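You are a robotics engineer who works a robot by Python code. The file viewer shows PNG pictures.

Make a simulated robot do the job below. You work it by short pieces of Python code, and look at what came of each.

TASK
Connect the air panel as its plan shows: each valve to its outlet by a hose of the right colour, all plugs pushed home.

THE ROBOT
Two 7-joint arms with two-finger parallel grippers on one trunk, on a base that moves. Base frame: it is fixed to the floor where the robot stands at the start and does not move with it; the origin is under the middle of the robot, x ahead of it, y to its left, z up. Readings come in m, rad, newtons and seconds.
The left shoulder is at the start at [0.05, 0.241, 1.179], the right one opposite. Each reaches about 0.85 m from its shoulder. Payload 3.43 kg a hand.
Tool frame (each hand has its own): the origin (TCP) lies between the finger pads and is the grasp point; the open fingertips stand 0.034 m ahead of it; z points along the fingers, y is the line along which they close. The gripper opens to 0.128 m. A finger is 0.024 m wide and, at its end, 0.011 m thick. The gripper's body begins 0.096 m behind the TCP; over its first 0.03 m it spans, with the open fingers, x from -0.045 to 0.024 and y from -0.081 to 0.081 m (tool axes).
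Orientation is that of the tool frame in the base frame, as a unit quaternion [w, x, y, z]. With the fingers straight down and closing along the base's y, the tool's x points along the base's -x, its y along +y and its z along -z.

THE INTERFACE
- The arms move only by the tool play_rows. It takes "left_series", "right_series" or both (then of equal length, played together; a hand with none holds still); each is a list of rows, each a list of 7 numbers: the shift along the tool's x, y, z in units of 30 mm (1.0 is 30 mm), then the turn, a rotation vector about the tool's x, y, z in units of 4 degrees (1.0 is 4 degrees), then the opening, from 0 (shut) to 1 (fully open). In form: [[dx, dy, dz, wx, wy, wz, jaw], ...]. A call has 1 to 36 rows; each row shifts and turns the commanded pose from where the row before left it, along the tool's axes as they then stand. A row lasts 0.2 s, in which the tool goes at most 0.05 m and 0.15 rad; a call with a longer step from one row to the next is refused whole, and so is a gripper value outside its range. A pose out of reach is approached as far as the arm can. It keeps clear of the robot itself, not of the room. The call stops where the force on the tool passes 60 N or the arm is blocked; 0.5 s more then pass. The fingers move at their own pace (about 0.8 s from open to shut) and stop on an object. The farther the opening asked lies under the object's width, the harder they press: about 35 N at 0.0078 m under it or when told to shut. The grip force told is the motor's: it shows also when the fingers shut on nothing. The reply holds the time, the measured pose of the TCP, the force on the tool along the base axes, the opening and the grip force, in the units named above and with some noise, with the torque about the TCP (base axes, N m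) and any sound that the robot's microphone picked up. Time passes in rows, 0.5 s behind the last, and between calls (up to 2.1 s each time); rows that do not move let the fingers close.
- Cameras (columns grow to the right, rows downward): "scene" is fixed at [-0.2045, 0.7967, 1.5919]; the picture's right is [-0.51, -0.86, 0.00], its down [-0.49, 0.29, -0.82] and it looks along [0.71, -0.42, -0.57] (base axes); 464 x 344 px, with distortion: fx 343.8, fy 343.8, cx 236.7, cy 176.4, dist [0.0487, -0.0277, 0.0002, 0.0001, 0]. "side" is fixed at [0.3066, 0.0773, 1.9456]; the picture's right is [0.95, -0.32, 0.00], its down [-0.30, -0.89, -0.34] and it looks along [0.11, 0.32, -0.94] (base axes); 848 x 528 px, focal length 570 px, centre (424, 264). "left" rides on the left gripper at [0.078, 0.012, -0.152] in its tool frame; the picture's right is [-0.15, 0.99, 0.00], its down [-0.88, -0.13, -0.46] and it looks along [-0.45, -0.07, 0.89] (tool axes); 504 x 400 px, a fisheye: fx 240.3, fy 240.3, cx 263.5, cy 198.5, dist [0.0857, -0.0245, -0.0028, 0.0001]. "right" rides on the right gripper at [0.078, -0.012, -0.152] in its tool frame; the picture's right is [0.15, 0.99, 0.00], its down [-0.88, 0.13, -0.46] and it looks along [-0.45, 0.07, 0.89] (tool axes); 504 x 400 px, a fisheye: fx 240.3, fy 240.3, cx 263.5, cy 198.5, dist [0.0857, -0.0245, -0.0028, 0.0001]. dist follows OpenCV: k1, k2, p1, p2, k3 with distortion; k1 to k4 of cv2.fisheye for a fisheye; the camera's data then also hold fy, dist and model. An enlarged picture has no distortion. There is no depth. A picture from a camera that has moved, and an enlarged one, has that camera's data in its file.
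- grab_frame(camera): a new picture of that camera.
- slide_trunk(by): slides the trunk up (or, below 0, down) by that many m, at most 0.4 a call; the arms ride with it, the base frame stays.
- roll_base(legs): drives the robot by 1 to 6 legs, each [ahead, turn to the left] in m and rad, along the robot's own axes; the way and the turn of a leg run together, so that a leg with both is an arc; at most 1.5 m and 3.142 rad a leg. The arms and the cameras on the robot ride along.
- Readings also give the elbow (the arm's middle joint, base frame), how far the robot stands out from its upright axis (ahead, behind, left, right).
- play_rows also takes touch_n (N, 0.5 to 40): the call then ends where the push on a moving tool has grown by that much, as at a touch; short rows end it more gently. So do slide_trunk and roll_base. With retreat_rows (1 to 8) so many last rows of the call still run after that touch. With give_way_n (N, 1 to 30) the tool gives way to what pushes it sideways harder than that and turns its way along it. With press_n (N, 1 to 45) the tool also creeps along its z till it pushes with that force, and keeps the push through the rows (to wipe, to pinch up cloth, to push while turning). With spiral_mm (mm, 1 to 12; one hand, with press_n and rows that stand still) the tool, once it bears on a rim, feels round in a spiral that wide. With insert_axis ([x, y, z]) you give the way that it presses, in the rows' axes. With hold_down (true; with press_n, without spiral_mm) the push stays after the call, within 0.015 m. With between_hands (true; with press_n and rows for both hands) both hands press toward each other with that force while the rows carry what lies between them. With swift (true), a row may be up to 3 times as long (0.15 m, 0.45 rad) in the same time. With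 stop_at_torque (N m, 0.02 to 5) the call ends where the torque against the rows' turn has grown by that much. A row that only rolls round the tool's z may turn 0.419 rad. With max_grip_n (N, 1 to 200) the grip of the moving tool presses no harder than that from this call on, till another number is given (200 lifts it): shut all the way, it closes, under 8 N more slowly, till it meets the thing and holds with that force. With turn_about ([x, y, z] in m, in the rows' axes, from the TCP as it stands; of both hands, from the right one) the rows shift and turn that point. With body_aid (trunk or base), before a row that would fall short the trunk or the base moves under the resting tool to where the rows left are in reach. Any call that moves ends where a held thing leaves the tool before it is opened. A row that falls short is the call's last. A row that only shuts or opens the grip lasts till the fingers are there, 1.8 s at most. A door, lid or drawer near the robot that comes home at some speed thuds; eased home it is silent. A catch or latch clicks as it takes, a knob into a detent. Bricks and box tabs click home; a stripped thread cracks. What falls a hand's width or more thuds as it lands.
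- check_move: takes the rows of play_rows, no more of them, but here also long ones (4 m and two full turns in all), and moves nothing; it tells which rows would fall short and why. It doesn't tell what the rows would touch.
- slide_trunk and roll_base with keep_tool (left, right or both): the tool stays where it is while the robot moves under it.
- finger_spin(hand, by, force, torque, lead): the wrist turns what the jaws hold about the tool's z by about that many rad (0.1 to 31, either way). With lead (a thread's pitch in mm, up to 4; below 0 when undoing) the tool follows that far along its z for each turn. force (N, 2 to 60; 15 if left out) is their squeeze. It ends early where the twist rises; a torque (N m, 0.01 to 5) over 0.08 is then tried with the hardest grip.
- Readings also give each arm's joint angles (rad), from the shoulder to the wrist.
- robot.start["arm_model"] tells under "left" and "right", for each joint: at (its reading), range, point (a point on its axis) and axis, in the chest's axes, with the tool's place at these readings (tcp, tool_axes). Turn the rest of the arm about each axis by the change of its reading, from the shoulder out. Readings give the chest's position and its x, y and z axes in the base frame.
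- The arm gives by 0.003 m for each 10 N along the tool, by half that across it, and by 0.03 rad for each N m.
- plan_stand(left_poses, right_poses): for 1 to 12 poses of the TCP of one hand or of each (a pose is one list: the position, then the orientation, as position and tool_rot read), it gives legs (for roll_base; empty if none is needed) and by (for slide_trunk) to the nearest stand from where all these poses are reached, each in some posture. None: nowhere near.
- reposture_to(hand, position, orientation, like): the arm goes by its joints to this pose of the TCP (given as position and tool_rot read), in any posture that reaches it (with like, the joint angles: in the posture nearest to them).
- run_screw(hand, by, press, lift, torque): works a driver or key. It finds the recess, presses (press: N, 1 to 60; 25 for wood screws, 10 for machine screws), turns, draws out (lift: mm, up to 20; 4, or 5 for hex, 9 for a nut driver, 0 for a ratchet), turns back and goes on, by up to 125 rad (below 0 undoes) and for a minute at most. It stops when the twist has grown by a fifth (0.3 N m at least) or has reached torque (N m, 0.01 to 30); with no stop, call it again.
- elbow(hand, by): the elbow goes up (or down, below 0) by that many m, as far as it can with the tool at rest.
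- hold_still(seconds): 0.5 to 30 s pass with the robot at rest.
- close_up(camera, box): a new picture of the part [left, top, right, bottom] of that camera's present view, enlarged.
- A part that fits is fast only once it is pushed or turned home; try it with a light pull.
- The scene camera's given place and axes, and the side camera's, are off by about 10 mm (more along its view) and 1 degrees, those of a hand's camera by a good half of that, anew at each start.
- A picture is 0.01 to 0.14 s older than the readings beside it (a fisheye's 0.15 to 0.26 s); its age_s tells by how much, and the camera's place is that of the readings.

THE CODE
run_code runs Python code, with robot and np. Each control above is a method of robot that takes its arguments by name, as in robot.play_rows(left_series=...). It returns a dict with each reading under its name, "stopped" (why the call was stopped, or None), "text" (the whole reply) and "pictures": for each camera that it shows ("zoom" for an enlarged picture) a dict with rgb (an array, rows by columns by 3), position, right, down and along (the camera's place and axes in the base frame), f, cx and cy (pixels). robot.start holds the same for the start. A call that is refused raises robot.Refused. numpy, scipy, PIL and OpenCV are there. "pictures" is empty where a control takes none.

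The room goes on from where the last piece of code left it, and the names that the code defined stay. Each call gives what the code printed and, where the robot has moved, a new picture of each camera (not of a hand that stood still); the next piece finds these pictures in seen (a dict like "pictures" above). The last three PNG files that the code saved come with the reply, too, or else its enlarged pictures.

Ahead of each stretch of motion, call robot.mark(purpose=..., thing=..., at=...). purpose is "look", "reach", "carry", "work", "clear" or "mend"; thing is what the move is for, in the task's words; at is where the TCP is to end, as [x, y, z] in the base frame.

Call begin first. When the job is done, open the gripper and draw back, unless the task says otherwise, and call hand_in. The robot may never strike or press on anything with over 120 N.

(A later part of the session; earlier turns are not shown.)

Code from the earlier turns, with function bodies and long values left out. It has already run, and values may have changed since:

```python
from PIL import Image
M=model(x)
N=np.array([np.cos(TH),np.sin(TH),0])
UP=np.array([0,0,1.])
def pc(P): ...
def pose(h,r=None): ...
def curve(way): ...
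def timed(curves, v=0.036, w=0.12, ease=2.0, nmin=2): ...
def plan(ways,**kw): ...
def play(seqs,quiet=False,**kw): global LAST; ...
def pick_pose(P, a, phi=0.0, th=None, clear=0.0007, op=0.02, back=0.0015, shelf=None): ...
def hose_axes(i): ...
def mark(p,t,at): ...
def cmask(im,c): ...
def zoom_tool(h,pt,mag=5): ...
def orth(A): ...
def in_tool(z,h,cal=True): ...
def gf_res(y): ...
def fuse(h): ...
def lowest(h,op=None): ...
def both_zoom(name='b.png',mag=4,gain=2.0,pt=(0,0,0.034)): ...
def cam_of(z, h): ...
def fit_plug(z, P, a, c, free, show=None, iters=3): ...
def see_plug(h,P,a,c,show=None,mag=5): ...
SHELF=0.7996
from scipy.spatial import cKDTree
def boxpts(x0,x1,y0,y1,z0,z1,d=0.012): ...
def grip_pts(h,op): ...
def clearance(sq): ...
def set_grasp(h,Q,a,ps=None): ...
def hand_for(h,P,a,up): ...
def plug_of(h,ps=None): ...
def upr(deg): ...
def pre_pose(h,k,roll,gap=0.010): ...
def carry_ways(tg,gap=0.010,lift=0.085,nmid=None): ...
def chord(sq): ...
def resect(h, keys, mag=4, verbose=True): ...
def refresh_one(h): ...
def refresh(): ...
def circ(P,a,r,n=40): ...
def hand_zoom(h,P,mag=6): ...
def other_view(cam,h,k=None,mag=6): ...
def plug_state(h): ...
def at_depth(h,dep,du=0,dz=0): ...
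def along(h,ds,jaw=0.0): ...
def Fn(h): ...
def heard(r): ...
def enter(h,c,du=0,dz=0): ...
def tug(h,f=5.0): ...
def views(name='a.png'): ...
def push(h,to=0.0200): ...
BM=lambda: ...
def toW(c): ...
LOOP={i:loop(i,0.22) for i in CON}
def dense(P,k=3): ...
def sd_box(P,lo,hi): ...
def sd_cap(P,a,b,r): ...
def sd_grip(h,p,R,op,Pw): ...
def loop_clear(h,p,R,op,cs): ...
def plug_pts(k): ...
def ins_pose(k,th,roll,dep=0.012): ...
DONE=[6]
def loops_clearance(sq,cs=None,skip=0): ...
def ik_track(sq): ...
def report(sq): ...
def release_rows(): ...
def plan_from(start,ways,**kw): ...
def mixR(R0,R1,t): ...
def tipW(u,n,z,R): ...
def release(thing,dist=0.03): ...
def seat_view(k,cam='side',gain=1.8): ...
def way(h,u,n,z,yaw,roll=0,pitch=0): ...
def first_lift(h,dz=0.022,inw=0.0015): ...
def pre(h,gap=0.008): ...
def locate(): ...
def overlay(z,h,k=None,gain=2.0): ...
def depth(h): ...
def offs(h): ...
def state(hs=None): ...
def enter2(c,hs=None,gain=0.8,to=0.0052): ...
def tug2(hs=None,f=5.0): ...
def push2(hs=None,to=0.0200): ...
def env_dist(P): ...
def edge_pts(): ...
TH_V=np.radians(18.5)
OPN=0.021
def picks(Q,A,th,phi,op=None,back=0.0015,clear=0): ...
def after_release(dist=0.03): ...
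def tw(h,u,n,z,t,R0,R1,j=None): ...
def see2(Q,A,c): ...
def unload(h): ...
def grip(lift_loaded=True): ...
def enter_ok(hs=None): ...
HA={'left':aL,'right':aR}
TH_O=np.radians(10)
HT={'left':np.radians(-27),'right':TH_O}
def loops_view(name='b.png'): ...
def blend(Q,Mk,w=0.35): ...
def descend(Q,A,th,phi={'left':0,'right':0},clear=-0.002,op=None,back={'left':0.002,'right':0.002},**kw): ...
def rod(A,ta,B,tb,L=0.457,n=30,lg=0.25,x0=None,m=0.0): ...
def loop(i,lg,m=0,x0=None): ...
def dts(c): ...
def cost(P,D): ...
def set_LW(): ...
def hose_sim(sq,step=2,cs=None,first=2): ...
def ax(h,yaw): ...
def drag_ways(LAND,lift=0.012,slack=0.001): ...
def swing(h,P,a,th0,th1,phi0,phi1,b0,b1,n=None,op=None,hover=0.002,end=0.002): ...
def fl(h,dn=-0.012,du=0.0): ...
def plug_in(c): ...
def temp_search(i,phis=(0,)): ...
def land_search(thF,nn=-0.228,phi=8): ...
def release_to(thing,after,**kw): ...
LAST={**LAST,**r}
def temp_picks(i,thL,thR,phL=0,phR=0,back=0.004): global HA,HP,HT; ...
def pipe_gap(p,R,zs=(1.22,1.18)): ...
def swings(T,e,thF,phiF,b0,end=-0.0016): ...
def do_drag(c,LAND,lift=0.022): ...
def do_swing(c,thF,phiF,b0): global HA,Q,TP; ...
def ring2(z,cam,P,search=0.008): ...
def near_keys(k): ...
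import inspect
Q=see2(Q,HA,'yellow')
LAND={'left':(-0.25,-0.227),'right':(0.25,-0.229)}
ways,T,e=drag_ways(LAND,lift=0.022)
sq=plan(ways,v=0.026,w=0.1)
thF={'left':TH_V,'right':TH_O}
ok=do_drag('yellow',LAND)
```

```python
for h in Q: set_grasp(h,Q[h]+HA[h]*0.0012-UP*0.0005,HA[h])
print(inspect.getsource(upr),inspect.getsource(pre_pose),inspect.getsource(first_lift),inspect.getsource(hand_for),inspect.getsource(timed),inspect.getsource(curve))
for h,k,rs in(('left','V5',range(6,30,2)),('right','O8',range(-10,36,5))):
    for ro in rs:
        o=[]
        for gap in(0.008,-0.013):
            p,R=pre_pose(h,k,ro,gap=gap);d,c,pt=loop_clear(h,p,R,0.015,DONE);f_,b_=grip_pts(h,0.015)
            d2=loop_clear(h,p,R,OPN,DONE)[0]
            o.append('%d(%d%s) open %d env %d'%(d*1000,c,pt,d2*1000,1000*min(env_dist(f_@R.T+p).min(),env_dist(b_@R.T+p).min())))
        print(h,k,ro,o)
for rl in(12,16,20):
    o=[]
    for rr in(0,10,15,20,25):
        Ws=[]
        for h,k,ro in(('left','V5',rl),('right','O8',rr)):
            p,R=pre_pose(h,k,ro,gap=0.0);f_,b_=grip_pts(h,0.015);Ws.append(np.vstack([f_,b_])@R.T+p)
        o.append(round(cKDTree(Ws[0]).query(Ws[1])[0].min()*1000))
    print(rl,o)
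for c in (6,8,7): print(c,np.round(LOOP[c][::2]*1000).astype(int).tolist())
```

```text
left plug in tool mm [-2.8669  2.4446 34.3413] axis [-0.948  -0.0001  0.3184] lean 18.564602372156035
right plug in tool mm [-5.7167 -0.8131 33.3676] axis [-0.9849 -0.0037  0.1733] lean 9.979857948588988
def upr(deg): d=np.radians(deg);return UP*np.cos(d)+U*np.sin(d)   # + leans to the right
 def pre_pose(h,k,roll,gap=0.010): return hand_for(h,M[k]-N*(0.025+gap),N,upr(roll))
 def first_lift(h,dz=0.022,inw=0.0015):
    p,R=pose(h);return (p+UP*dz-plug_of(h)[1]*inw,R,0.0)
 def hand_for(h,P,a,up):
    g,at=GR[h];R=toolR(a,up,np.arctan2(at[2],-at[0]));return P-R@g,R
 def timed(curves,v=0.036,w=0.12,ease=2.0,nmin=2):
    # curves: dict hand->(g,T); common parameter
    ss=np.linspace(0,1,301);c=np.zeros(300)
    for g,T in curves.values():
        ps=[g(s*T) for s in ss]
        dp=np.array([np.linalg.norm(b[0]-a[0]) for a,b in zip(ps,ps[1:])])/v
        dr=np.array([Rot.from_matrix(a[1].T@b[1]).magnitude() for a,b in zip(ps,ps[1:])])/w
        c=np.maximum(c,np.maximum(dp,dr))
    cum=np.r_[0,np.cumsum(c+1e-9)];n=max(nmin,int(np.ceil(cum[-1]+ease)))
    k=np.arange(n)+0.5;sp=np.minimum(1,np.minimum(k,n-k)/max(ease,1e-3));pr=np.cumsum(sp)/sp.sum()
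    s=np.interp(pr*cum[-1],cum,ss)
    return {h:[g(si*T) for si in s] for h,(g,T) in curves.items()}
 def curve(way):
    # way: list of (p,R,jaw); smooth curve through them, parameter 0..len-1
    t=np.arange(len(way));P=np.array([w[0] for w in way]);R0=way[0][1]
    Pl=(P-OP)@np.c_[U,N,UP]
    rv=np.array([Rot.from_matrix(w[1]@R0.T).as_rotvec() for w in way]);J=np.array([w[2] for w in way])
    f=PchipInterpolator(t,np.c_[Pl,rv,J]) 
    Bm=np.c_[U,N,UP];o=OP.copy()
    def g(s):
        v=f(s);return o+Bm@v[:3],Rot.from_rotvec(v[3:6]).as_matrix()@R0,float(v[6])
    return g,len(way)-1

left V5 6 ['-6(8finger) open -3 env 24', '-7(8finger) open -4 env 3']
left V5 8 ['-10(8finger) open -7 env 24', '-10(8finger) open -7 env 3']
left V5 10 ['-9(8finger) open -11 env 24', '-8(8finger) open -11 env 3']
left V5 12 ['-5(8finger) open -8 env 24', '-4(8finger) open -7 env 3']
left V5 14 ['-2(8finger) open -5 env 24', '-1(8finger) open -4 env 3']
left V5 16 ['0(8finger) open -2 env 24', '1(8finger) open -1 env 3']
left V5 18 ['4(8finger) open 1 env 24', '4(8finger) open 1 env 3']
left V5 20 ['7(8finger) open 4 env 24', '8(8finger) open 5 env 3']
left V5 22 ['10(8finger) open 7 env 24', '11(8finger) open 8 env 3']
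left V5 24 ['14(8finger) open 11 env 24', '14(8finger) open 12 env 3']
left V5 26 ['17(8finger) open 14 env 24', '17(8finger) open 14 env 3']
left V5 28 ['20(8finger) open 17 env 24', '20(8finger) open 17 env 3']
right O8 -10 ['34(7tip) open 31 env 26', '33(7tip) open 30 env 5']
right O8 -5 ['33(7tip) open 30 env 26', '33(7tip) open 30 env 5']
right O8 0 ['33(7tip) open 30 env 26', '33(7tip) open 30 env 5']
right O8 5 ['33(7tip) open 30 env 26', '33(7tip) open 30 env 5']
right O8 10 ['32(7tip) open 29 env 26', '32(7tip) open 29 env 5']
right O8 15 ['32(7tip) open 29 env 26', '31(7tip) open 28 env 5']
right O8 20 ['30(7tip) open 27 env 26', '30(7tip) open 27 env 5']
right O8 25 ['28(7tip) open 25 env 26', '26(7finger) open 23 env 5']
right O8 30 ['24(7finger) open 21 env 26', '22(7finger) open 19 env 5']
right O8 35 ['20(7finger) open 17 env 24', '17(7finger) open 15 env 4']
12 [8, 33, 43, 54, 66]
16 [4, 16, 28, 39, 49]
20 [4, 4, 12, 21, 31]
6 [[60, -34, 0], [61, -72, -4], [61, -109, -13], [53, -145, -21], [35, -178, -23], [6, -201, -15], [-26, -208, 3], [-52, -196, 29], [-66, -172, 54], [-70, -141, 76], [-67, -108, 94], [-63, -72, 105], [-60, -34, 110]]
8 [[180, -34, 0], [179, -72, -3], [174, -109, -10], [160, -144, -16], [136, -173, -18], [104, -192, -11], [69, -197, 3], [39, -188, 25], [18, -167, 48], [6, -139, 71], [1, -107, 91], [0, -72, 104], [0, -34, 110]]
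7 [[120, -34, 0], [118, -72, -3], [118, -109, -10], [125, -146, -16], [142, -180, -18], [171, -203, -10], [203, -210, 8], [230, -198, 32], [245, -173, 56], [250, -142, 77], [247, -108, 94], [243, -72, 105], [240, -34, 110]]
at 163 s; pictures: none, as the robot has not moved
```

```python
tg={'left':('V5',18),'right':('O8',23)}
def ways5():
    return {'left':[fl('left'),way('left',-0.246,-0.25,-0.045,10,-4),way('left',-0.20,-0.235,0.07,32,8),way('left',-0.075,-0.15,0.15,65,12),way('left',0.032,-0.085,0.135,88,15),way('left',0.016,-0.066,0.04,90,18),pre('left')],
      'right':[fl('right'),way('right',0.246,-0.25,-0.045,10,4),way('right',0.25,-0.235,0.07,32,0),way('right',0.25,-0.15,0.16,65,10),way('right',0.225,-0.085,0.18,88,20),way('right',0.19,-0.055,0.125,90,23),pre('right')]}
sq=plan(ways5());print(len(sq['left']));report(sq);chord(sq);hose_sim(sq,2)
print([pipe_gap(*s[:2]) for s in sq['left']])
```

```text
21
left min clearance mm finger-panel, finger-shelf, body: [24.5  9.  32.7] rows [20  0 20]
right min clearance mm finger-panel, finger-shelf, body: [26.8  9.5 32.5] rows [20  0 20]
hand-hand mm 36 row 20 of 21
left loops mm: -7(4body) -1(4body) 13 13 8 34 41 48 67 71 64 59 60 46 44 27 5(8tip) 5(8finger) 5(8finger) 5(8finger) 4(8finger)
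right loops mm: -12(7body) 6(7body) 23 23 26 27 37 47 55 62 69 72 72 70 68 60 41 31 31 30 29
left min joint margin 0.19 end q [ 1.7  -0.18 -1.93  1.2  -1.71  1.47 -1.86]
right min joint margin 0.03 end q [ 1.64  1.02 -1.48  1.75 -1.36  1.3  -2.32]
every row is in reach
slack mm [1, 5, 6, 7, 11, 16, 21, 27, 35, 43, 50, 58, 69, 81, 94, 101, 101, 99, 92, 84, 80]
2: low 33 front -268 near C2 62 [ -9 -43 -45]
4: low 92 front -296 near C2 43 [ 19 -38  10]
6: low 147 front -321 near C7 62 [  2 -49  39]
8: low 189 front -326 near C7 77 [ -8 -45  62]
10: low 218 front -316 near C6 84 [-21 -42  70]
12: low 225 front -302 near C6 76 [ 30 -33  61]
14: low 221 front -284 near C8 55 [ 17 -23  48]
16: low 179 front -260 near C8 24 [23  0  8]
18: low 124 front -240 near C8 18 [-10  -9 -12]
20: low 105 front -219 near C6 5 [-1 -2  5]
[151, 142, 130, 132, 147, 167, 189, 215, 244, 274, 303, 329, 353, 378, 402, 414, 407, 403, 399, 396, 396]
at 163 s; pictures: scene, side
```

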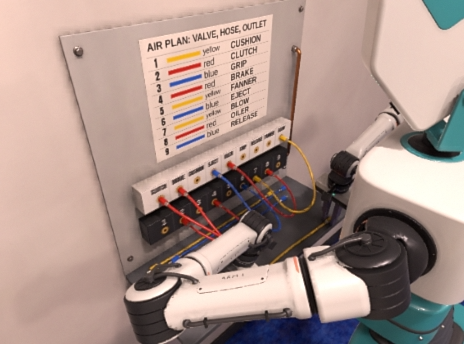

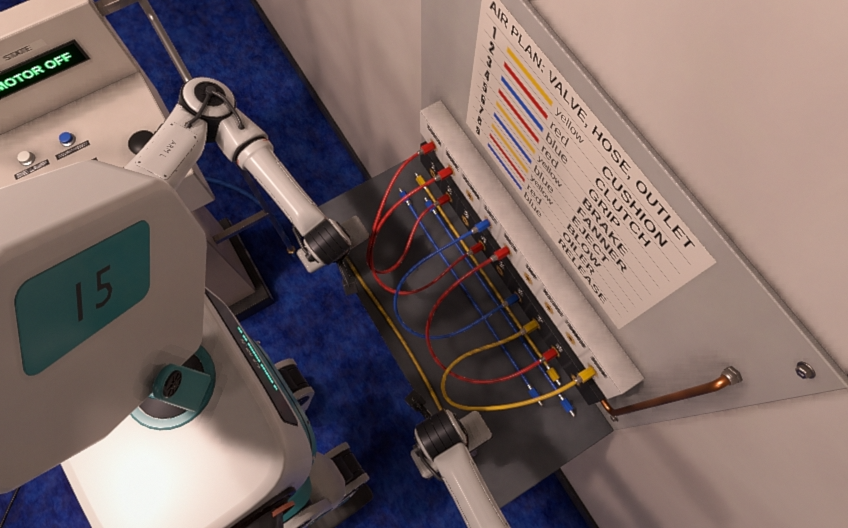

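```python
def ways5():
    return {'left':[fl('left'),way('left',-0.246,-0.25,-0.045,10,-4),way('left',-0.20,-0.235,0.07,32,8),way('left',-0.075,-0.15,0.15,65,12),way('left',0.034,-0.085,0.135,88,15),way('left',0.018,-0.066,0.04,90,18),pre('left')],
      'right':[fl('right'),way('right',0.246,-0.25,-0.045,10,3),way('right',0.252,-0.232,0.07,32,-6),way('right',0.252,-0.145,0.16,65,5),way('right',0.225,-0.085,0.175,88,20),way('right',0.19,-0.055,0.125,90,23),pre('right')]}
sq=plan(ways5());report(sq);chord(sq)
mark('reach','yellow hose',pose('left')[0])
if grip():
    sq=plan(ways5());mark('carry','yellow hose',sq['left'][-1][0]);r=play(sq);print(heard(r));refresh();locate();views()
```

```text
left min clearance mm finger-panel, finger-shelf, body: [24.5  8.7 32.7] rows [21  0 21]
right min clearance mm finger-panel, finger-shelf, body: [26.8  9.2 32.5] rows [21  0 21]
hand-hand mm 35 row 19 of 22
left loops mm: -8(4body) -1(4body) 13 12 7(2tip) 29 40 45 61 75 66 60 59 52 45 43 24 8 6(8finger) 7(8finger) 5(8finger) 4(8finger)
right loops mm: -12(7body) 5(7body) 22 21 26 25 32 41 49 57 63 68 69 68 66 63 53 37 30 31 30 29
left min joint margin 0.18 end q [ 1.7  -0.18 -1.93  1.2  -1.71  1.47 -1.86]
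right min joint margin 0.07 end q [ 1.65  1.02 -1.5   1.75 -1.35  1.3  -2.32]
every row is in reach
slack mm [1, 5, 6, 6, 10, 14, 18, 23, 31, 38, 45, 53, 62, 74, 86, 98, 104, 104, 101, 93, 84, 80]
grip [(0.0143, 35.0, array([-0. , -0.2,  2.6])), (0.0145, 35.2, array([-0.6, -0.9,  0.7]))]
left rows 22 err mm [-0.6 -1.4 -2.3] rot deg [-0.32  0.41  0.09]
right rows 22 err mm [ 0.3  1.9 -1.2] rot deg [ 0.19  0.2  -0.05]
t 168.6 stopped: None
  left pc [  9.1422 -48.0111  27.8202] F(u,n,z) [-0.6  0.6 -1.1] T [-0.02, -0.01, 0.02] open 0.0143 grip 35.1 q [ 1.7  -0.18 -1.94  1.2  -1.7   1.47 -1.87]
  right pc [192.7395 -42.6702 138.2202] F(u,n,z) [-0.1 -0.5 -0.4] T [0.01, 0.0, 0.01] open 0.0145 grip 35.2 q [ 1.73  1.02 -1.6   1.74 -1.31  1.26 -2.33]
  > left joints allow a turn about the tool's z of: [1.047, -5.236]
  > right joints allow a turn about the tool's z of: [5.411, -0.698]
[]
left resect ['V5', 'V3', 'O3', 'V9', 'V1'] shift mm [-0.4   0.79 -0.83] rot mrad [-1.2 -0.   1.1] rms 0.31
left V5 off u -0.5 z -3.9  tip depth -8.4 axis [-0.001  1.    -0.006]
right resect ['O8', 'O7', 'O6', 'V9', 'V5'] shift mm [ 0.75 -0.62 -0.77] rot mrad [-1.5  0.9  0.4] rms 0.29
right O8 off u 0.9 z -2.0  tip depth -6.2 axis [0.    1.    0.002]
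at 169 s; pictures: scene, right, left, side, a.png
```

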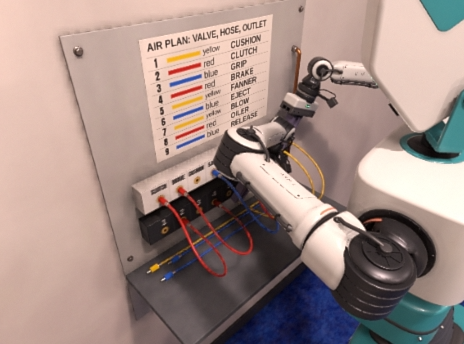

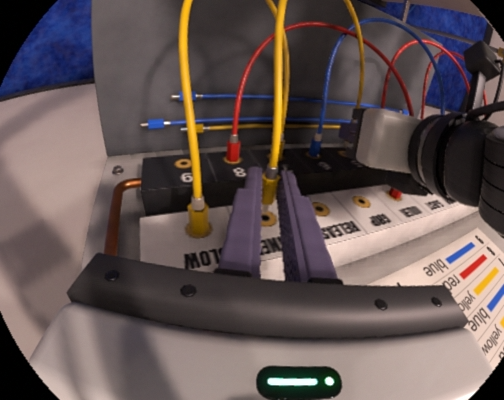

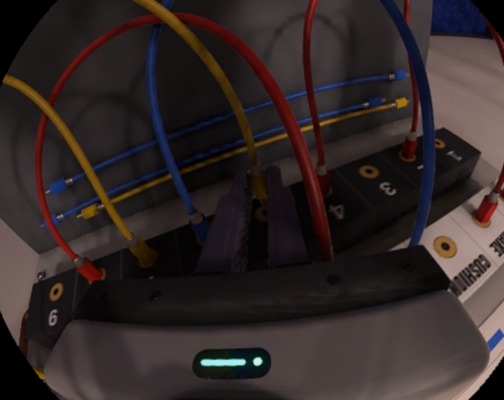

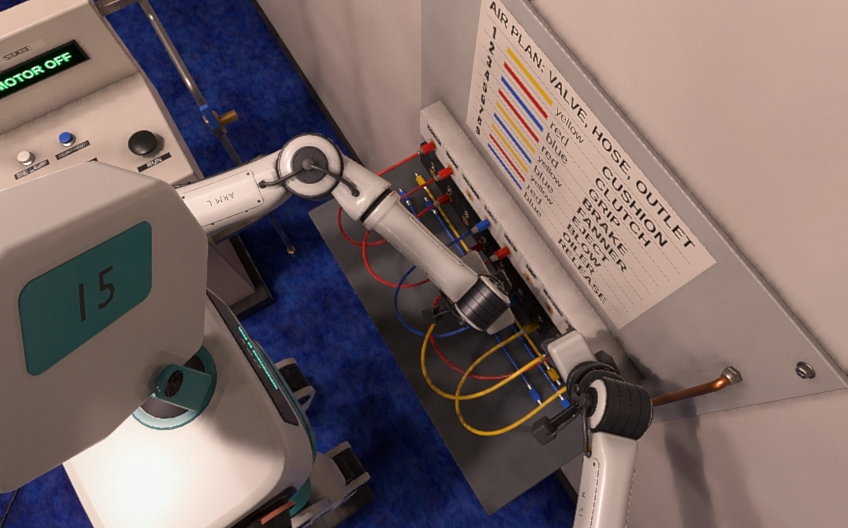

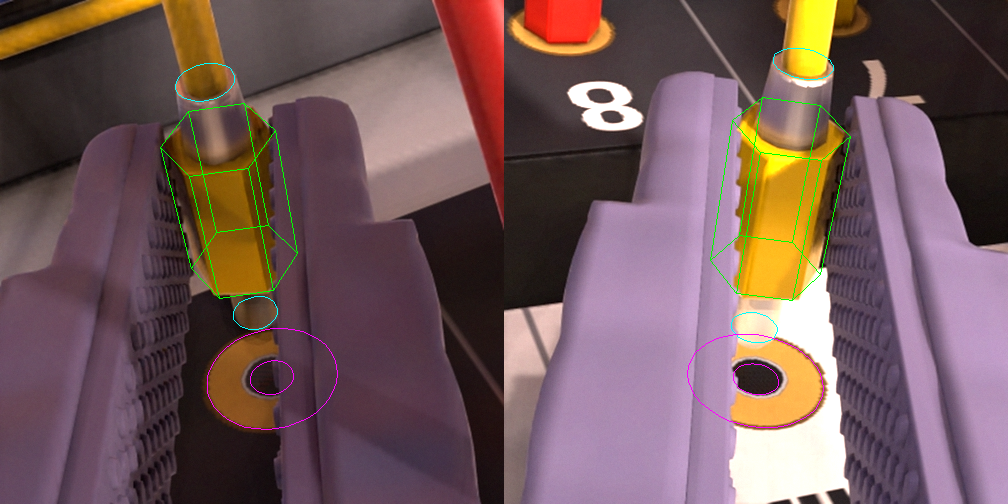

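```python
Image.fromarray(np.hstack([other_view('right','left','V5'),other_view('side','right','O8')])).save('b.png')
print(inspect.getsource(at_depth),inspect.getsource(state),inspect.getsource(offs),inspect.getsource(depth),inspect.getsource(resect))
```

```text
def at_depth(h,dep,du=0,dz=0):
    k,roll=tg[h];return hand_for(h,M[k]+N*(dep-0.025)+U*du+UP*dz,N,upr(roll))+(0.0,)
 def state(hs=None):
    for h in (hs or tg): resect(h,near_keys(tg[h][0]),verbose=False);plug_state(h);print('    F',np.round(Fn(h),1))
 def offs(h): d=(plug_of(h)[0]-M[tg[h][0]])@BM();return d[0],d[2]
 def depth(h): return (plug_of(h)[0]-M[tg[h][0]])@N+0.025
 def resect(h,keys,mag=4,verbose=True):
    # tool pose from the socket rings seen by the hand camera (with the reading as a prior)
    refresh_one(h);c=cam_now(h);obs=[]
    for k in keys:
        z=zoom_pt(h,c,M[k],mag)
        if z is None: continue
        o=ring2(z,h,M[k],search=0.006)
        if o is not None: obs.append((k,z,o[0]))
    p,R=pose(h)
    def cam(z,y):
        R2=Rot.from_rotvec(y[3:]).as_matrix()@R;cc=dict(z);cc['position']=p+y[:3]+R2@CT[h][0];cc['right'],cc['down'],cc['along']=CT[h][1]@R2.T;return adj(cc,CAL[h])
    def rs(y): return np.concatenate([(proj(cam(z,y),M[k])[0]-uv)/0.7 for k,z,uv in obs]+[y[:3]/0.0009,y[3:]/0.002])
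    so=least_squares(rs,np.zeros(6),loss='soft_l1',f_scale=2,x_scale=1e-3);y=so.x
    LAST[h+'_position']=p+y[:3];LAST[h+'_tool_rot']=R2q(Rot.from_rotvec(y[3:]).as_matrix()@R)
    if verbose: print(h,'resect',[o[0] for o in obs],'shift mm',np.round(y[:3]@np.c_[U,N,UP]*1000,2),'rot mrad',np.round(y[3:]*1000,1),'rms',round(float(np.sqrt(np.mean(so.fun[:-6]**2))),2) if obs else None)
at 169 s; pictures: b.png
```

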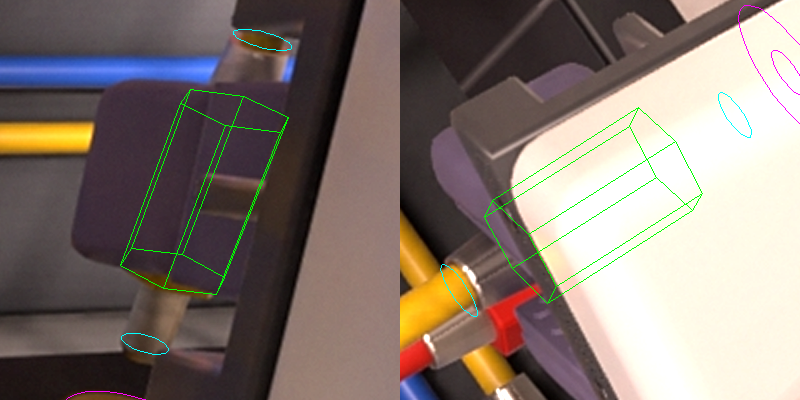

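```python
ok=plug_in('yellow');print(ok);views()
```

```text
None []
left V5 off u 0.5 z 0.8  tip depth 3.9 axis [-0.002  1.    -0.004]
    F [-1.2 -2.7  0.3]
right O8 off u -0.2 z 0.2  tip depth 3.8 axis [-0.001  1.    -0.003]
    F [ 2.1 -2.9  0.1]
None ['heard: snap, snap']
left V5 off u 0.5 z 1.1  tip depth 11.5 axis [-0.007  1.    -0.017]
    F [ -2.7 -11.8   0. ]
right O8 off u -0.1 z 0.2  tip depth 10.2 axis [-0.004  1.    -0.011]
    F [  4.1 -10.5   1.2]
False
at 172 s; pictures: scene, right, left, side, a.png
```

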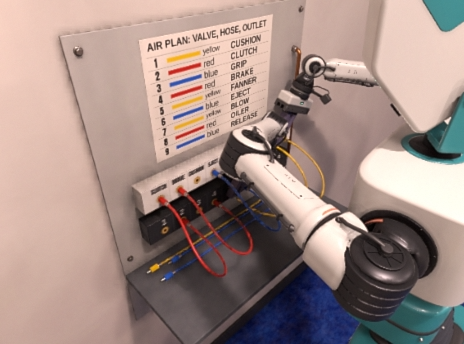

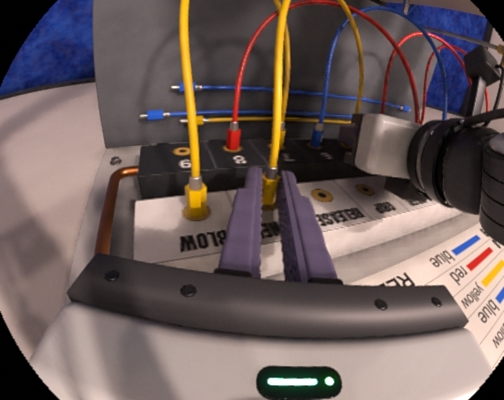

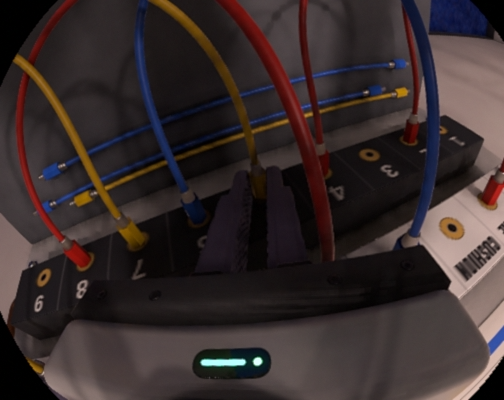

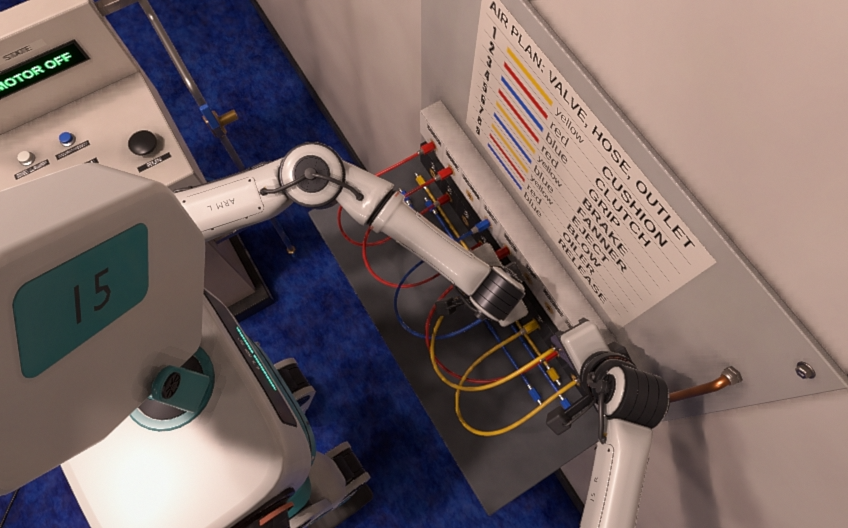

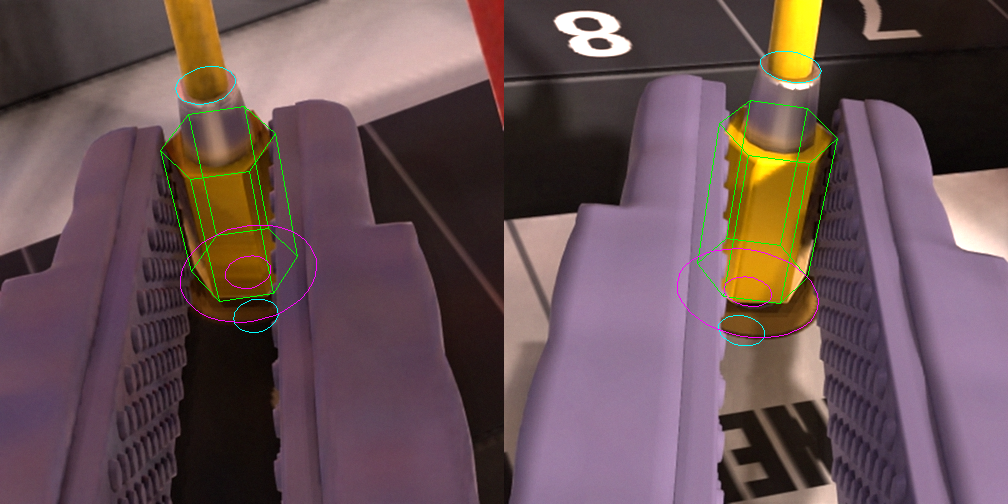

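```python
ok=tug2(f=7);print(ok)
```

```text
None []
left V5 off u 0.1 z 0.6  tip depth 13.4 axis [0.003 1.    0.005]
    F [ 2.3  3.3 -0.5]
right O8 off u -0.0 z 0.0  tip depth 13.5 axis [0.004 1.    0.006]
    F [0.2 6.  2. ]
V5 HOLDS
O8 HOLDS
True
at 173 s; pictures: scene, side, 1302_zoom.png, 1303_zoom.png, 1304_zoom.png
```

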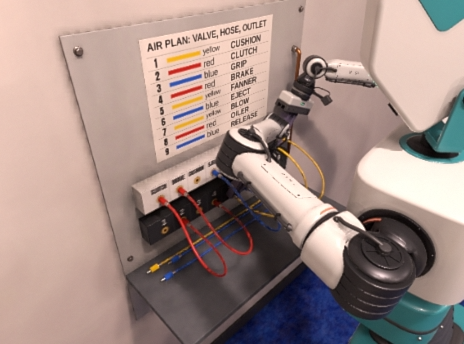

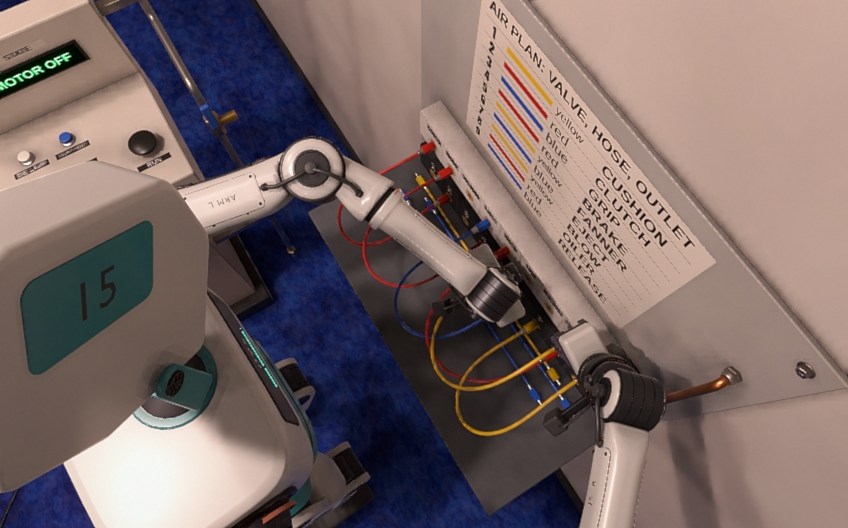

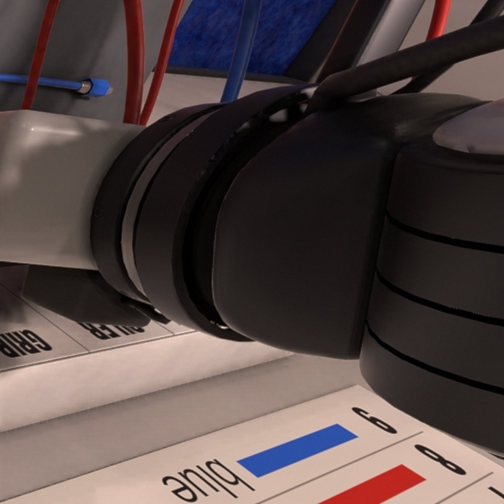

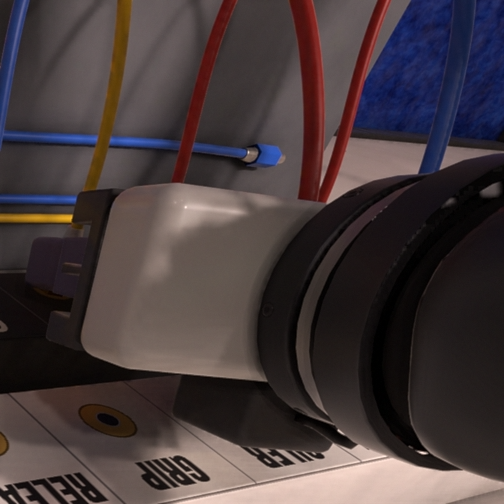

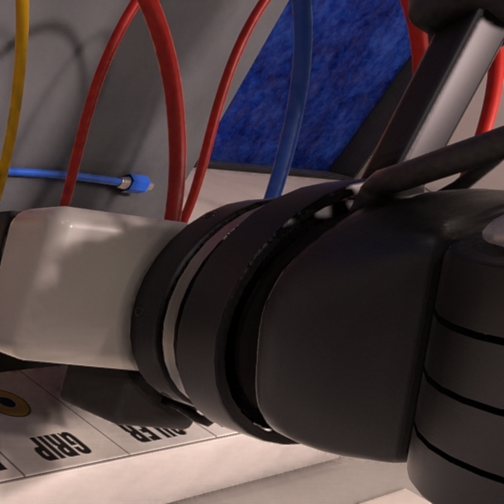

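```python
DONE.append(5);print(DONE)
temp_search(6,phis=(0,8,15))
for k in ['L6','R6','L7','R7','L8','R8']: print(k,np.round(pc(M[k])*1000,1))
```

```text
[6, 8, 2, 7, 4, 5]
L 6 phi 0 -5:-10/-18 -10:-8/-18 -15:-10/-7 -20:-4/3 -25:11/15 -30:26/18 -35:41/18 -40:58/18 -45:75/18 -50:92/18 -55:109/18 -60:125/18
L 6 phi 8 -5:-13/0 -10:-13/0 -15:-11/0 -20:-10/3 -25:3/15 -30:18/26 -35:33/32 -40:50/31 -45:67/30 -50:85/29 -55:102/27 -60:119/26
L 6 phi 15 -5:-8/16 -10:-11/17 -15:-13/17 -20:-15/18 -25:-2/23 -30:12/31 -35:28/40 -40:45/44 -45:62/42 -50:80/39 -55:97/37 -60:114/34
R 6 phi 0 -5:-41/-17 -10:-23/-17 -15:-12/-17 -20:-12/-17 -25:-11/-17 -30:-15/-17 -35:-2/-16 -40:12/-11 -45:27/-11 -50:44/-7 -55:61/0 -60:78/10
R 6 phi 8 -5:-38/0 -10:-28/0 -15:-13/0 -20:-8/0 -25:-11/0 -30:-20/0 -35:-7/0 -40:5/0 -45:21/3 -50:38/4 -55:56/4 -60:73/5
R 6 phi 15 -5:-34/18 -10:-32/17 -15:-14/16 -20:-2/15 -25:-6/15 -30:-21/14 -35:-12/15 -40:1/15 -45:18/15 -50:35/16 -55:53/15 -60:70/15
L6 [-277.1  -48.2 -116.4]
R6 [ 223.4  -49.7 -116.4]
L7 [-228.2  -11.5 -116.4]
R7 [ 272.6   -8.2 -116.4]
L8 [-290.5    2.4 -116.4]
R8 [ 210.2    3.8 -116.4]
at 173 s; pictures: none, as the robot has not moved
```

```python
def yawed(a,psi): psi=np.radians(psi);return a*np.cos(psi)-N*np.sin(psi)
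def tpose(h,P,a,th,phi,psi,op=OPN,back=0.004,clear=0): return pick_pose(P,yawed(a,psi),th=np.radians(th),phi=np.radians(phi),op=op,back=back,shelf=SHELF,clear=clear)
def search3(i,h,ths,pp,op=0.024):
    s,j=('L',0) if h=='left' else ('R',1)
    for phi,psi in pp:
        o=[]
        for th in ths:
            p,R=tpose(h,M[s+str(i)],hose_axes(i)[j],th,phi,psi,op)
            f,b=grip_pts(h,op);e=min(env_dist(b@R.T+p).min(),env_dist(f@R.T+p)[:3].min());o.append('%d:%d/%d'%(th,loop_clear(h,p,R,op,DONE)[0]*1000,e*1000))
        print(s,i,'phi',phi,'psi',psi,' '.join(o))
ths=(-40,-45,-50,-55,-60,-65,-70)
search3(6,'right',ths,[(0,10),(5,5),(5,10),(8,8),(8,12)])
search3(7,'right',ths,[(5,15),(8,15),(8,20),(10,20),(10,25)])
search3(7,'left',ths,[(12,0),(12,5),(12,10),(12,15)])
search3(8,'right',ths,[(5,20),(8,20),(8,25),(10,25),(10,30),(5,30)])
search3(8,'left',(-25,-30,-35,-40,-45,-50,-55,-60),[(8,15),(8,20),(10,20),(10,25),(12,15)])
```

```text
R 6 phi 0 psi 10 -40:7/0 -45:21/2 -50:36/5 -55:52/9 -60:68/18 -65:84/24 -70:99/13
R 6 phi 5 psi 5 -40:4/-1 -45:19/5 -50:35/5 -55:52/7 -60:69/11 -65:86/20 -70:96/13
R 6 phi 5 psi 10 -40:0/5 -45:13/12 -50:29/13 -55:46/15 -60:62/19 -65:79/24 -70:95/13
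R 6 phi 8 psi 8 -40:-1/9 -45:12/13 -50:28/16 -55:45/16 -60:62/19 -65:79/24 -70:94/13
R 6 phi 8 psi 12 -40:-4/14 -45:8/19 -50:23/22 -55:40/23 -60:56/25 -65:73/24 -70:89/13
R 7 phi 5 psi 15 -40:47/4 -45:63/8 -50:79/10 -55:95/12 -60:111/13 -65:120/14 -70:120/15
R 7 phi 8 psi 15 -40:43/4 -45:59/13 -50:75/16 -55:91/17 -60:107/18 -65:120/18 -70:120/17
R 7 phi 8 psi 20 -40:38/7 -45:52/17 -50:68/22 -55:83/23 -60:99/23 -65:114/24 -70:119/24
R 7 phi 10 psi 20 -40:35/6 -45:49/16 -50:64/23 -55:80/23 -60:96/24 -65:111/24 -70:119/24
R 7 phi 10 psi 25 -40:29/10 -45:42/19 -50:57/23 -55:72/23 -60:87/24 -65:102/24 -70:117/25
L 7 phi 12 psi 0 -40:18/-1 -45:34/1 -50:49/0 -55:66/-2 -60:83/-4 -65:93/-6 -70:92/-8
L 7 phi 12 psi 5 -40:12/0 -45:28/7 -50:42/9 -55:58/7 -60:75/6 -65:91/4 -70:93/2
L 7 phi 12 psi 10 -40:6/2 -45:21/11 -50:36/14 -55:51/18 -60:66/17 -65:82/15 -70:94/13
L 7 phi 12 psi 15 -40:0/4 -45:14/14 -50:29/18 -55:43/23 -60:58/27 -65:73/24 -70:89/13
R 8 phi 5 psi 20 -40:-4/-16 -45:9/-15 -50:24/-14 -55:39/-5 -60:52/4 -65:67/10 -70:82/11
R 8 phi 8 psi 20 -40:-7/-13 -45:5/-14 -50:20/-11 -55:35/-8 -60:48/0 -65:63/11 -70:78/12
R 8 phi 8 psi 25 -40:-9/-8 -45:0/-10 -50:13/-6 -55:28/-3 -60:41/3 -65:55/11 -70:69/12
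R 8 phi 10 psi 25 -40:-10/-9 -45:-3/-6 -50:10/-7 -55:24/0 -60:38/3 -65:52/12 -70:66/13
R 8 phi 10 psi 30 -40:-9/-4 -45:-9/-2 -50:2/0 -55:16/4 -60:30/10 -65:43/12 -70:57/13
R 8 phi 5 psi 30 -40:-10/-9 -45:-1/-7 -50:12/-3 -55:26/0 -60:39/9 -65:51/11 -70:64/11
L 8 phi 8 psi 15 -25:16/-3 -30:31/-1 -35:45/1 -40:60/3 -45:76/5 -50:91/6 -55:107/8 -60:122/9
L 8 phi 8 psi 20 -25:12/0 -30:27/3 -35:41/6 -40:55/9 -45:69/11 -50:84/12 -55:99/12 -60:113/12
L 8 phi 10 psi 20 -25:8/4 -30:24/8 -35:38/11 -40:51/11 -45:66/12 -50:80/12 -55:95/13 -60:110/13
L 8 phi 10 psi 25 -25:4/8 -30:19/10 -35:33/10 -40:46/11 -45:59/11 -50:73/12 -55:86/13 -60:100/13
L 8 phi 12 psi 15 -25:10/6 -30:26/8 -35:40/10 -40:54/12 -45:69/13 -50:85/14 -55:100/14 -60:116/13
at 173 s; pictures: none, as the robot has not moved
```

```python
def temp_picks2(i,L,R_,op={'left':OPN,'right':OPN},back={'left':0.005,'right':0.008},hov=0.016):
    global HA,HT,HP,HY,HOP,HB,TA
    aL,aR=hose_axes(i);TA={'left':aL,'right':aR};par={'left':L,'right':R_}
    HA={h:yawed(TA[h],par[h][2]) for h in par};HT={h:np.radians(par[h][0]) for h in par};HP={h:par[h][1] for h in par};HOP=dict(op);HB=dict(back)
    o={}
    for h,s in(('left','L'),('right','R')):
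        p,R=pick_pose(M[s+str(i)],HA[h],th=HT[h],phi=np.radians(HP[h]),op=op[h],back=back[h],shelf=SHELF,clear=0);o[h]=(p+UP*hov,R,op[h])
    return o
def descend2(Q,clear={'left':-0.0016,'right':-0.0016},**kw):
    ways={}
    for h in Q:
        op=HOP[h];p,R=pick_pose(Q[h],HA[h],th=HT[h],phi=np.radians(HP[h]),op=op,back=HB[h],shelf=SHELF,clear=clear[h])
        z0=pose(h)[0][2]-p[2];ways[h]=[(p+UP*z0*0.72,R,op),(p,R,op)]
    sq=plan(ways,v=0.005,ease=1.5);r=play(sq,quiet=True,**kw);refresh()
    for h in Q: print(h,'lowest mm over shelf %.1f'%((lowest(h)-SHELF)*1000),'F',np.round(Fn(h),1))
    print(r['stopped'],heard(r))
PK_=temp_picks2(6,(-33,3,0),(-52,6,10),op={'left':0.022,'right':0.026})
SAVE=dict(LAST)
def after6():
    (p0,R0),(p1,R1,j)=pose('left'),PK_['left']
    wl=[tw('left',0.046,-0.078,0.145,0.0,R0,R1),tw('left',-0.09,-0.085,0.19,0.3,R0,R1),tw('left',-0.27,-0.088,0.15,0.7,R0,R1),tw('left',-0.322,-0.075,0.0,1,R0,R1),tw('left',-0.29,-0.052,-0.078,1,R0,R1,j),PK_['left']]
    (p0,R0),(p1,R1,j)=pose('right'),PK_['right']
    wr=[tw('right',0.215,-0.055,0.18,0.05,R0,R1),tw('right',0.29,-0.08,0.165,0.4,R0,R1),tw('right',0.335,-0.085,0.08,0.75,R0,R1),tw('right',0.32,-0.078,-0.03,1,R0,R1),tw('right',0.25,-0.056,-0.082,1,R0,R1,j),PK_['right']]
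    return {'left':wl,'right':wr}
sq=release_to('yellow hose',after6());print(len(sq['left']));report(sq);print([pipe_gap(*s[:2]) for s in sq['left']])
LAST.update(SAVE)
```

```text
30
left min clearance mm finger-panel, finger-shelf, body: [ 3.  17.5 12. ] rows [ 1 29  0]
right min clearance mm finger-panel, finger-shelf, body: [ 5.3 17.5 12.9] rows [ 1 29  0]
hand-hand mm 38 row 0 of 30
left loops mm: 0(5tip) 1(8finger) 1(8finger) 1(8finger) 3(8finger) 10 23 53 62 66 72 79 79 84 79 69 64 53 46 41 33 36 49 71 89 101 73 48 33 28
right loops mm: 0(5tip) 2(5tip) 3(5tip) 21 32 42 51 58 59 61 65 70 72 73 72 70 70 72 75 78 81 86 94 104 115 119 95 61 37 28
left min joint margin 0.15 end q [ 1.24  0.83 -1.56  1.14 -1.07  1.14 -1.57]
right min joint margin 0.49 end q [ 0.93  1.13 -1.4   1.41 -0.71  0.81 -1.73]
every row is in reach
[403, 403, 404, 408, 412, 419, 430, 441, 425, 402, 376, 348, 317, 283, 245, 207, 174, 145, 123, 109, 99, 93, 88, 84, 84, 89, 98, 108, 117, 119]
at 173 s; pictures: scene, side
```

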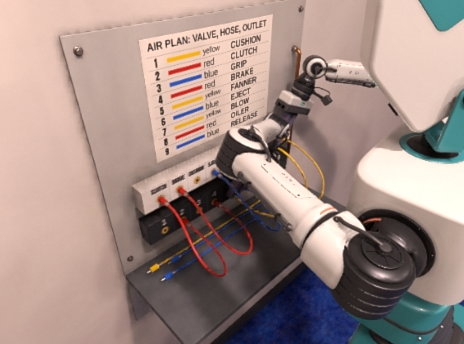

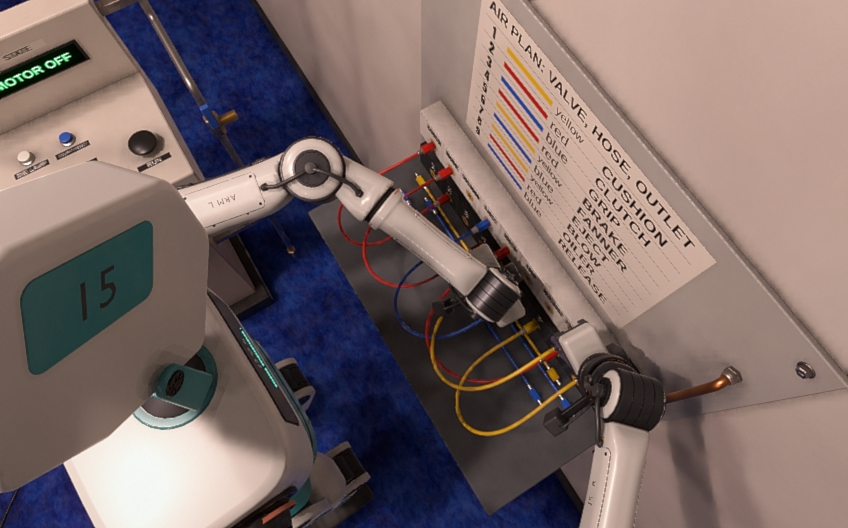

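```python
wy=after6()
sq1=release_to('yellow hose',{h:wy[h][:1] for h in wy});report(sq1)
mark('clear','yellow hose',sq1['left'][-1][0]);r=play(sq1,quiet=True);refresh();print(r['stopped'],heard(r))
sq=plan({h:wy[h][1:] for h in wy});report(sq)
mark('reach','blue hose',PK_['left'][0]);r=play(sq);print(heard(r));refresh()
Q=see2({'left':M['L6'],'right':M['R6']},TA,'blue')
```

```text
left min clearance mm finger-panel, finger-shelf, body: [  3.  114.9  12. ] rows [1 1 0]
right min clearance mm finger-panel, finger-shelf, body: [  5.3 223.3  12.9] rows [1 1 0]
hand-hand mm 38 row 0 of 9
left loops mm: 0(5tip) 1(8finger) 1(8finger) 1(8finger) 2(8finger) 7(8tip) 18 41 49
right loops mm: 0(5tip) 2(5tip) 3(5tip) 20 30 37 46 54 57
left min joint margin 0.14 end q [ 1.99 -0.26 -1.75  1.19 -1.48  1.67 -1.88]
right min joint margin 0.53 end q [ 1.76  1.09 -1.41  1.71 -1.23  1.48 -2.29]
every row is in reach
None []
left min clearance mm finger-panel, finger-shelf, body: [26.4 17.5 24.1] rows [22 22 22]
right min clearance mm finger-panel, finger-shelf, body: [35.9 17.5 14.8] rows [22 22 22]
hand-hand mm 48 row 0 of 23
left loops mm: 51 57 63 70 79 79 83 80 70 65 55 47 42 33 35 48 70 88 102 73 49 33 28
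right loops mm: 57 58 61 65 69 72 73 72 70 70 72 75 78 81 85 93 104 115 119 96 62 37 28
left min joint margin 0.15 end q [ 1.24  0.83 -1.56  1.14 -1.07  1.14 -1.57]
right min joint margin 0.50 end q [ 0.94  1.13 -1.42  1.41 -0.7   0.81 -1.73]
every row is in reach
left rows 23 err mm [-0.8 -1.4 -2. ] rot deg [ 0.11 -0.31  0.28]
right rows 23 err mm [ 0.2 -2.3  0.1] rot deg [-0.14 -0.06 -0.01]
t 180.9 stopped: None
  left pc [-291.3927  -51.0827  -73.4798] F(u,n,z) [ 0.2  0.6 -0.4] T [0.0, 0.03, 0.03] open 0.0213 grip 0.0 q [ 1.28  0.83 -1.65  1.14 -1.01  1.1  -1.59]
  right pc [241.6265 -57.9749 -74.8798] F(u,n,z) [ 0.8 -0.4  0.5] T [0.02, 0.01, 0.02] open 0.0261 grip 0.0 q [ 1.24  1.12 -1.85  1.41 -0.44  0.73 -1.89]
  > left joints allow a turn about the tool's z of: [1.396, -4.887]
  > right joints allow a turn about the tool's z of: [5.236, -1.222]
[]
left plug moved by [ 0.3 -0.2  0. ] score 0.120
right plug moved by [-0.1 -0.2  0. ] score 0.114
at 181 s; pictures: scene, right, left, side, a.png
```

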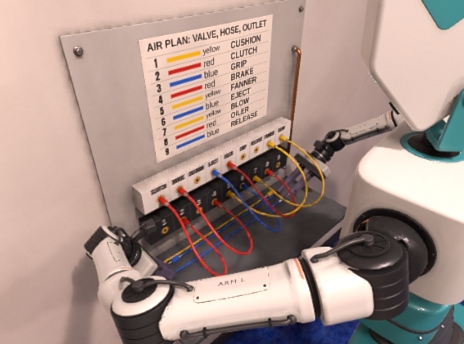

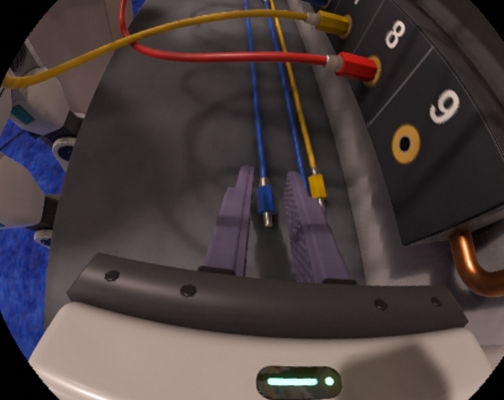

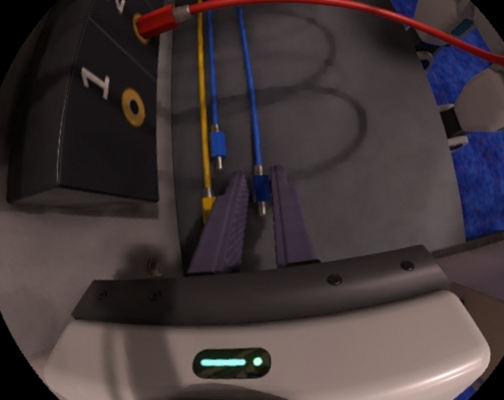

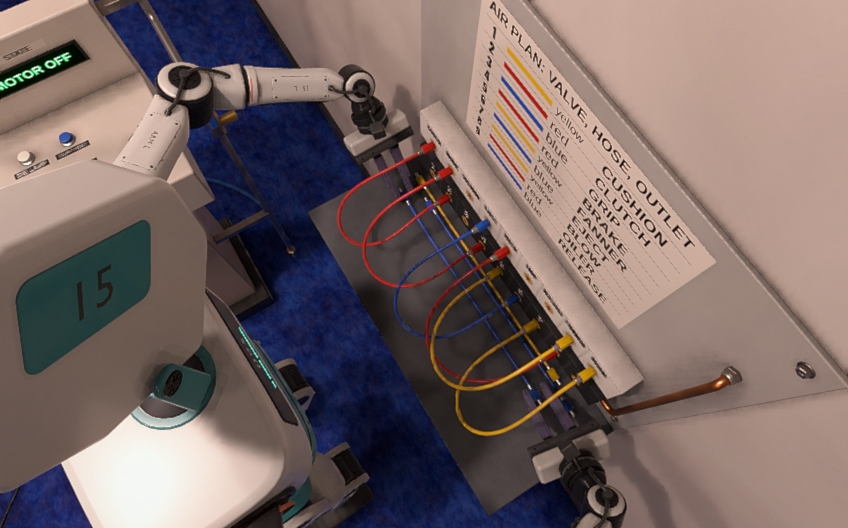

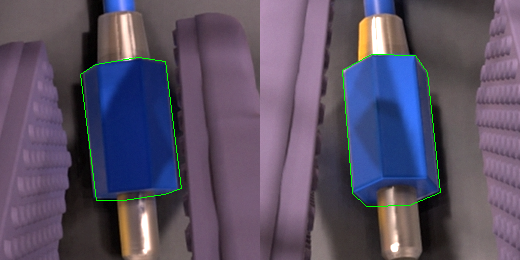

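```python
mark('reach','blue hose',Q['left'])
descend2(Q)
Q=see2(Q,TA,'blue')
for h in Q: set_grasp(h,Q[h],HA[h])
ways,T,e=drag_ways(LAND,lift=0.022);sq=plan(ways,v=0.026,w=0.1);report(sq);chord(sq);print([pipe_gap(*s[:2]) for s in sq['left']])
ims=[seat_view(k) for k in('V5','O8','V4','O2')]
Image.fromarray(np.vstack([np.hstack(ims[:2]),np.hstack(ims[2:])])).save('b.png')
```

```text
left lowest mm over shelf -1.4 F [-0.2  0.1 -0.6]
right lowest mm over shelf -0.4 F [-0.1  0.4  1.4]
None []
left plug moved by [ 0.7 -0.8  0. ] score 0.092
right plug moved by [0.8 0.1 0. ] score 0.073
left plug in tool mm [-3.2821  0.7465 30.5146] axis [-0.8384  0.0056 -0.5451] lean -33.0302002761364
right plug in tool mm [-8.8244 -0.659  29.4452] axis [-0.6162  0.0013 -0.7882] lean -51.983696613389654
left min clearance mm finger-panel, finger-shelf, body: [34.1  1.6 25.1] rows [0 9 0]
right min clearance mm finger-panel, finger-shelf, body: [44.7  3.6 15.7] rows [0 9 0]
hand-hand mm 466 row 0 of 10
left loops mm: 29 24 21 19 19 24 30 39 42 39
right loops mm: 29 28 35 44 53 64 77 86 94 96
left min joint margin 0.59 end q [ 0.99  1.29 -1.52  1.91 -1.32  0.85 -1.29]
right min joint margin 0.69 end q [ 0.73  1.48 -1.51  1.81 -0.55  0.73 -2.11]
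every row is in reach
slack mm [0, 0, 0, 1, 1, 1, 1, 2, 2, 2]
[126, 110, 99, 94, 92, 93, 96, 101, 104, 104]
at 182 s; pictures: scene, right, left, side, a.png, b.png
```

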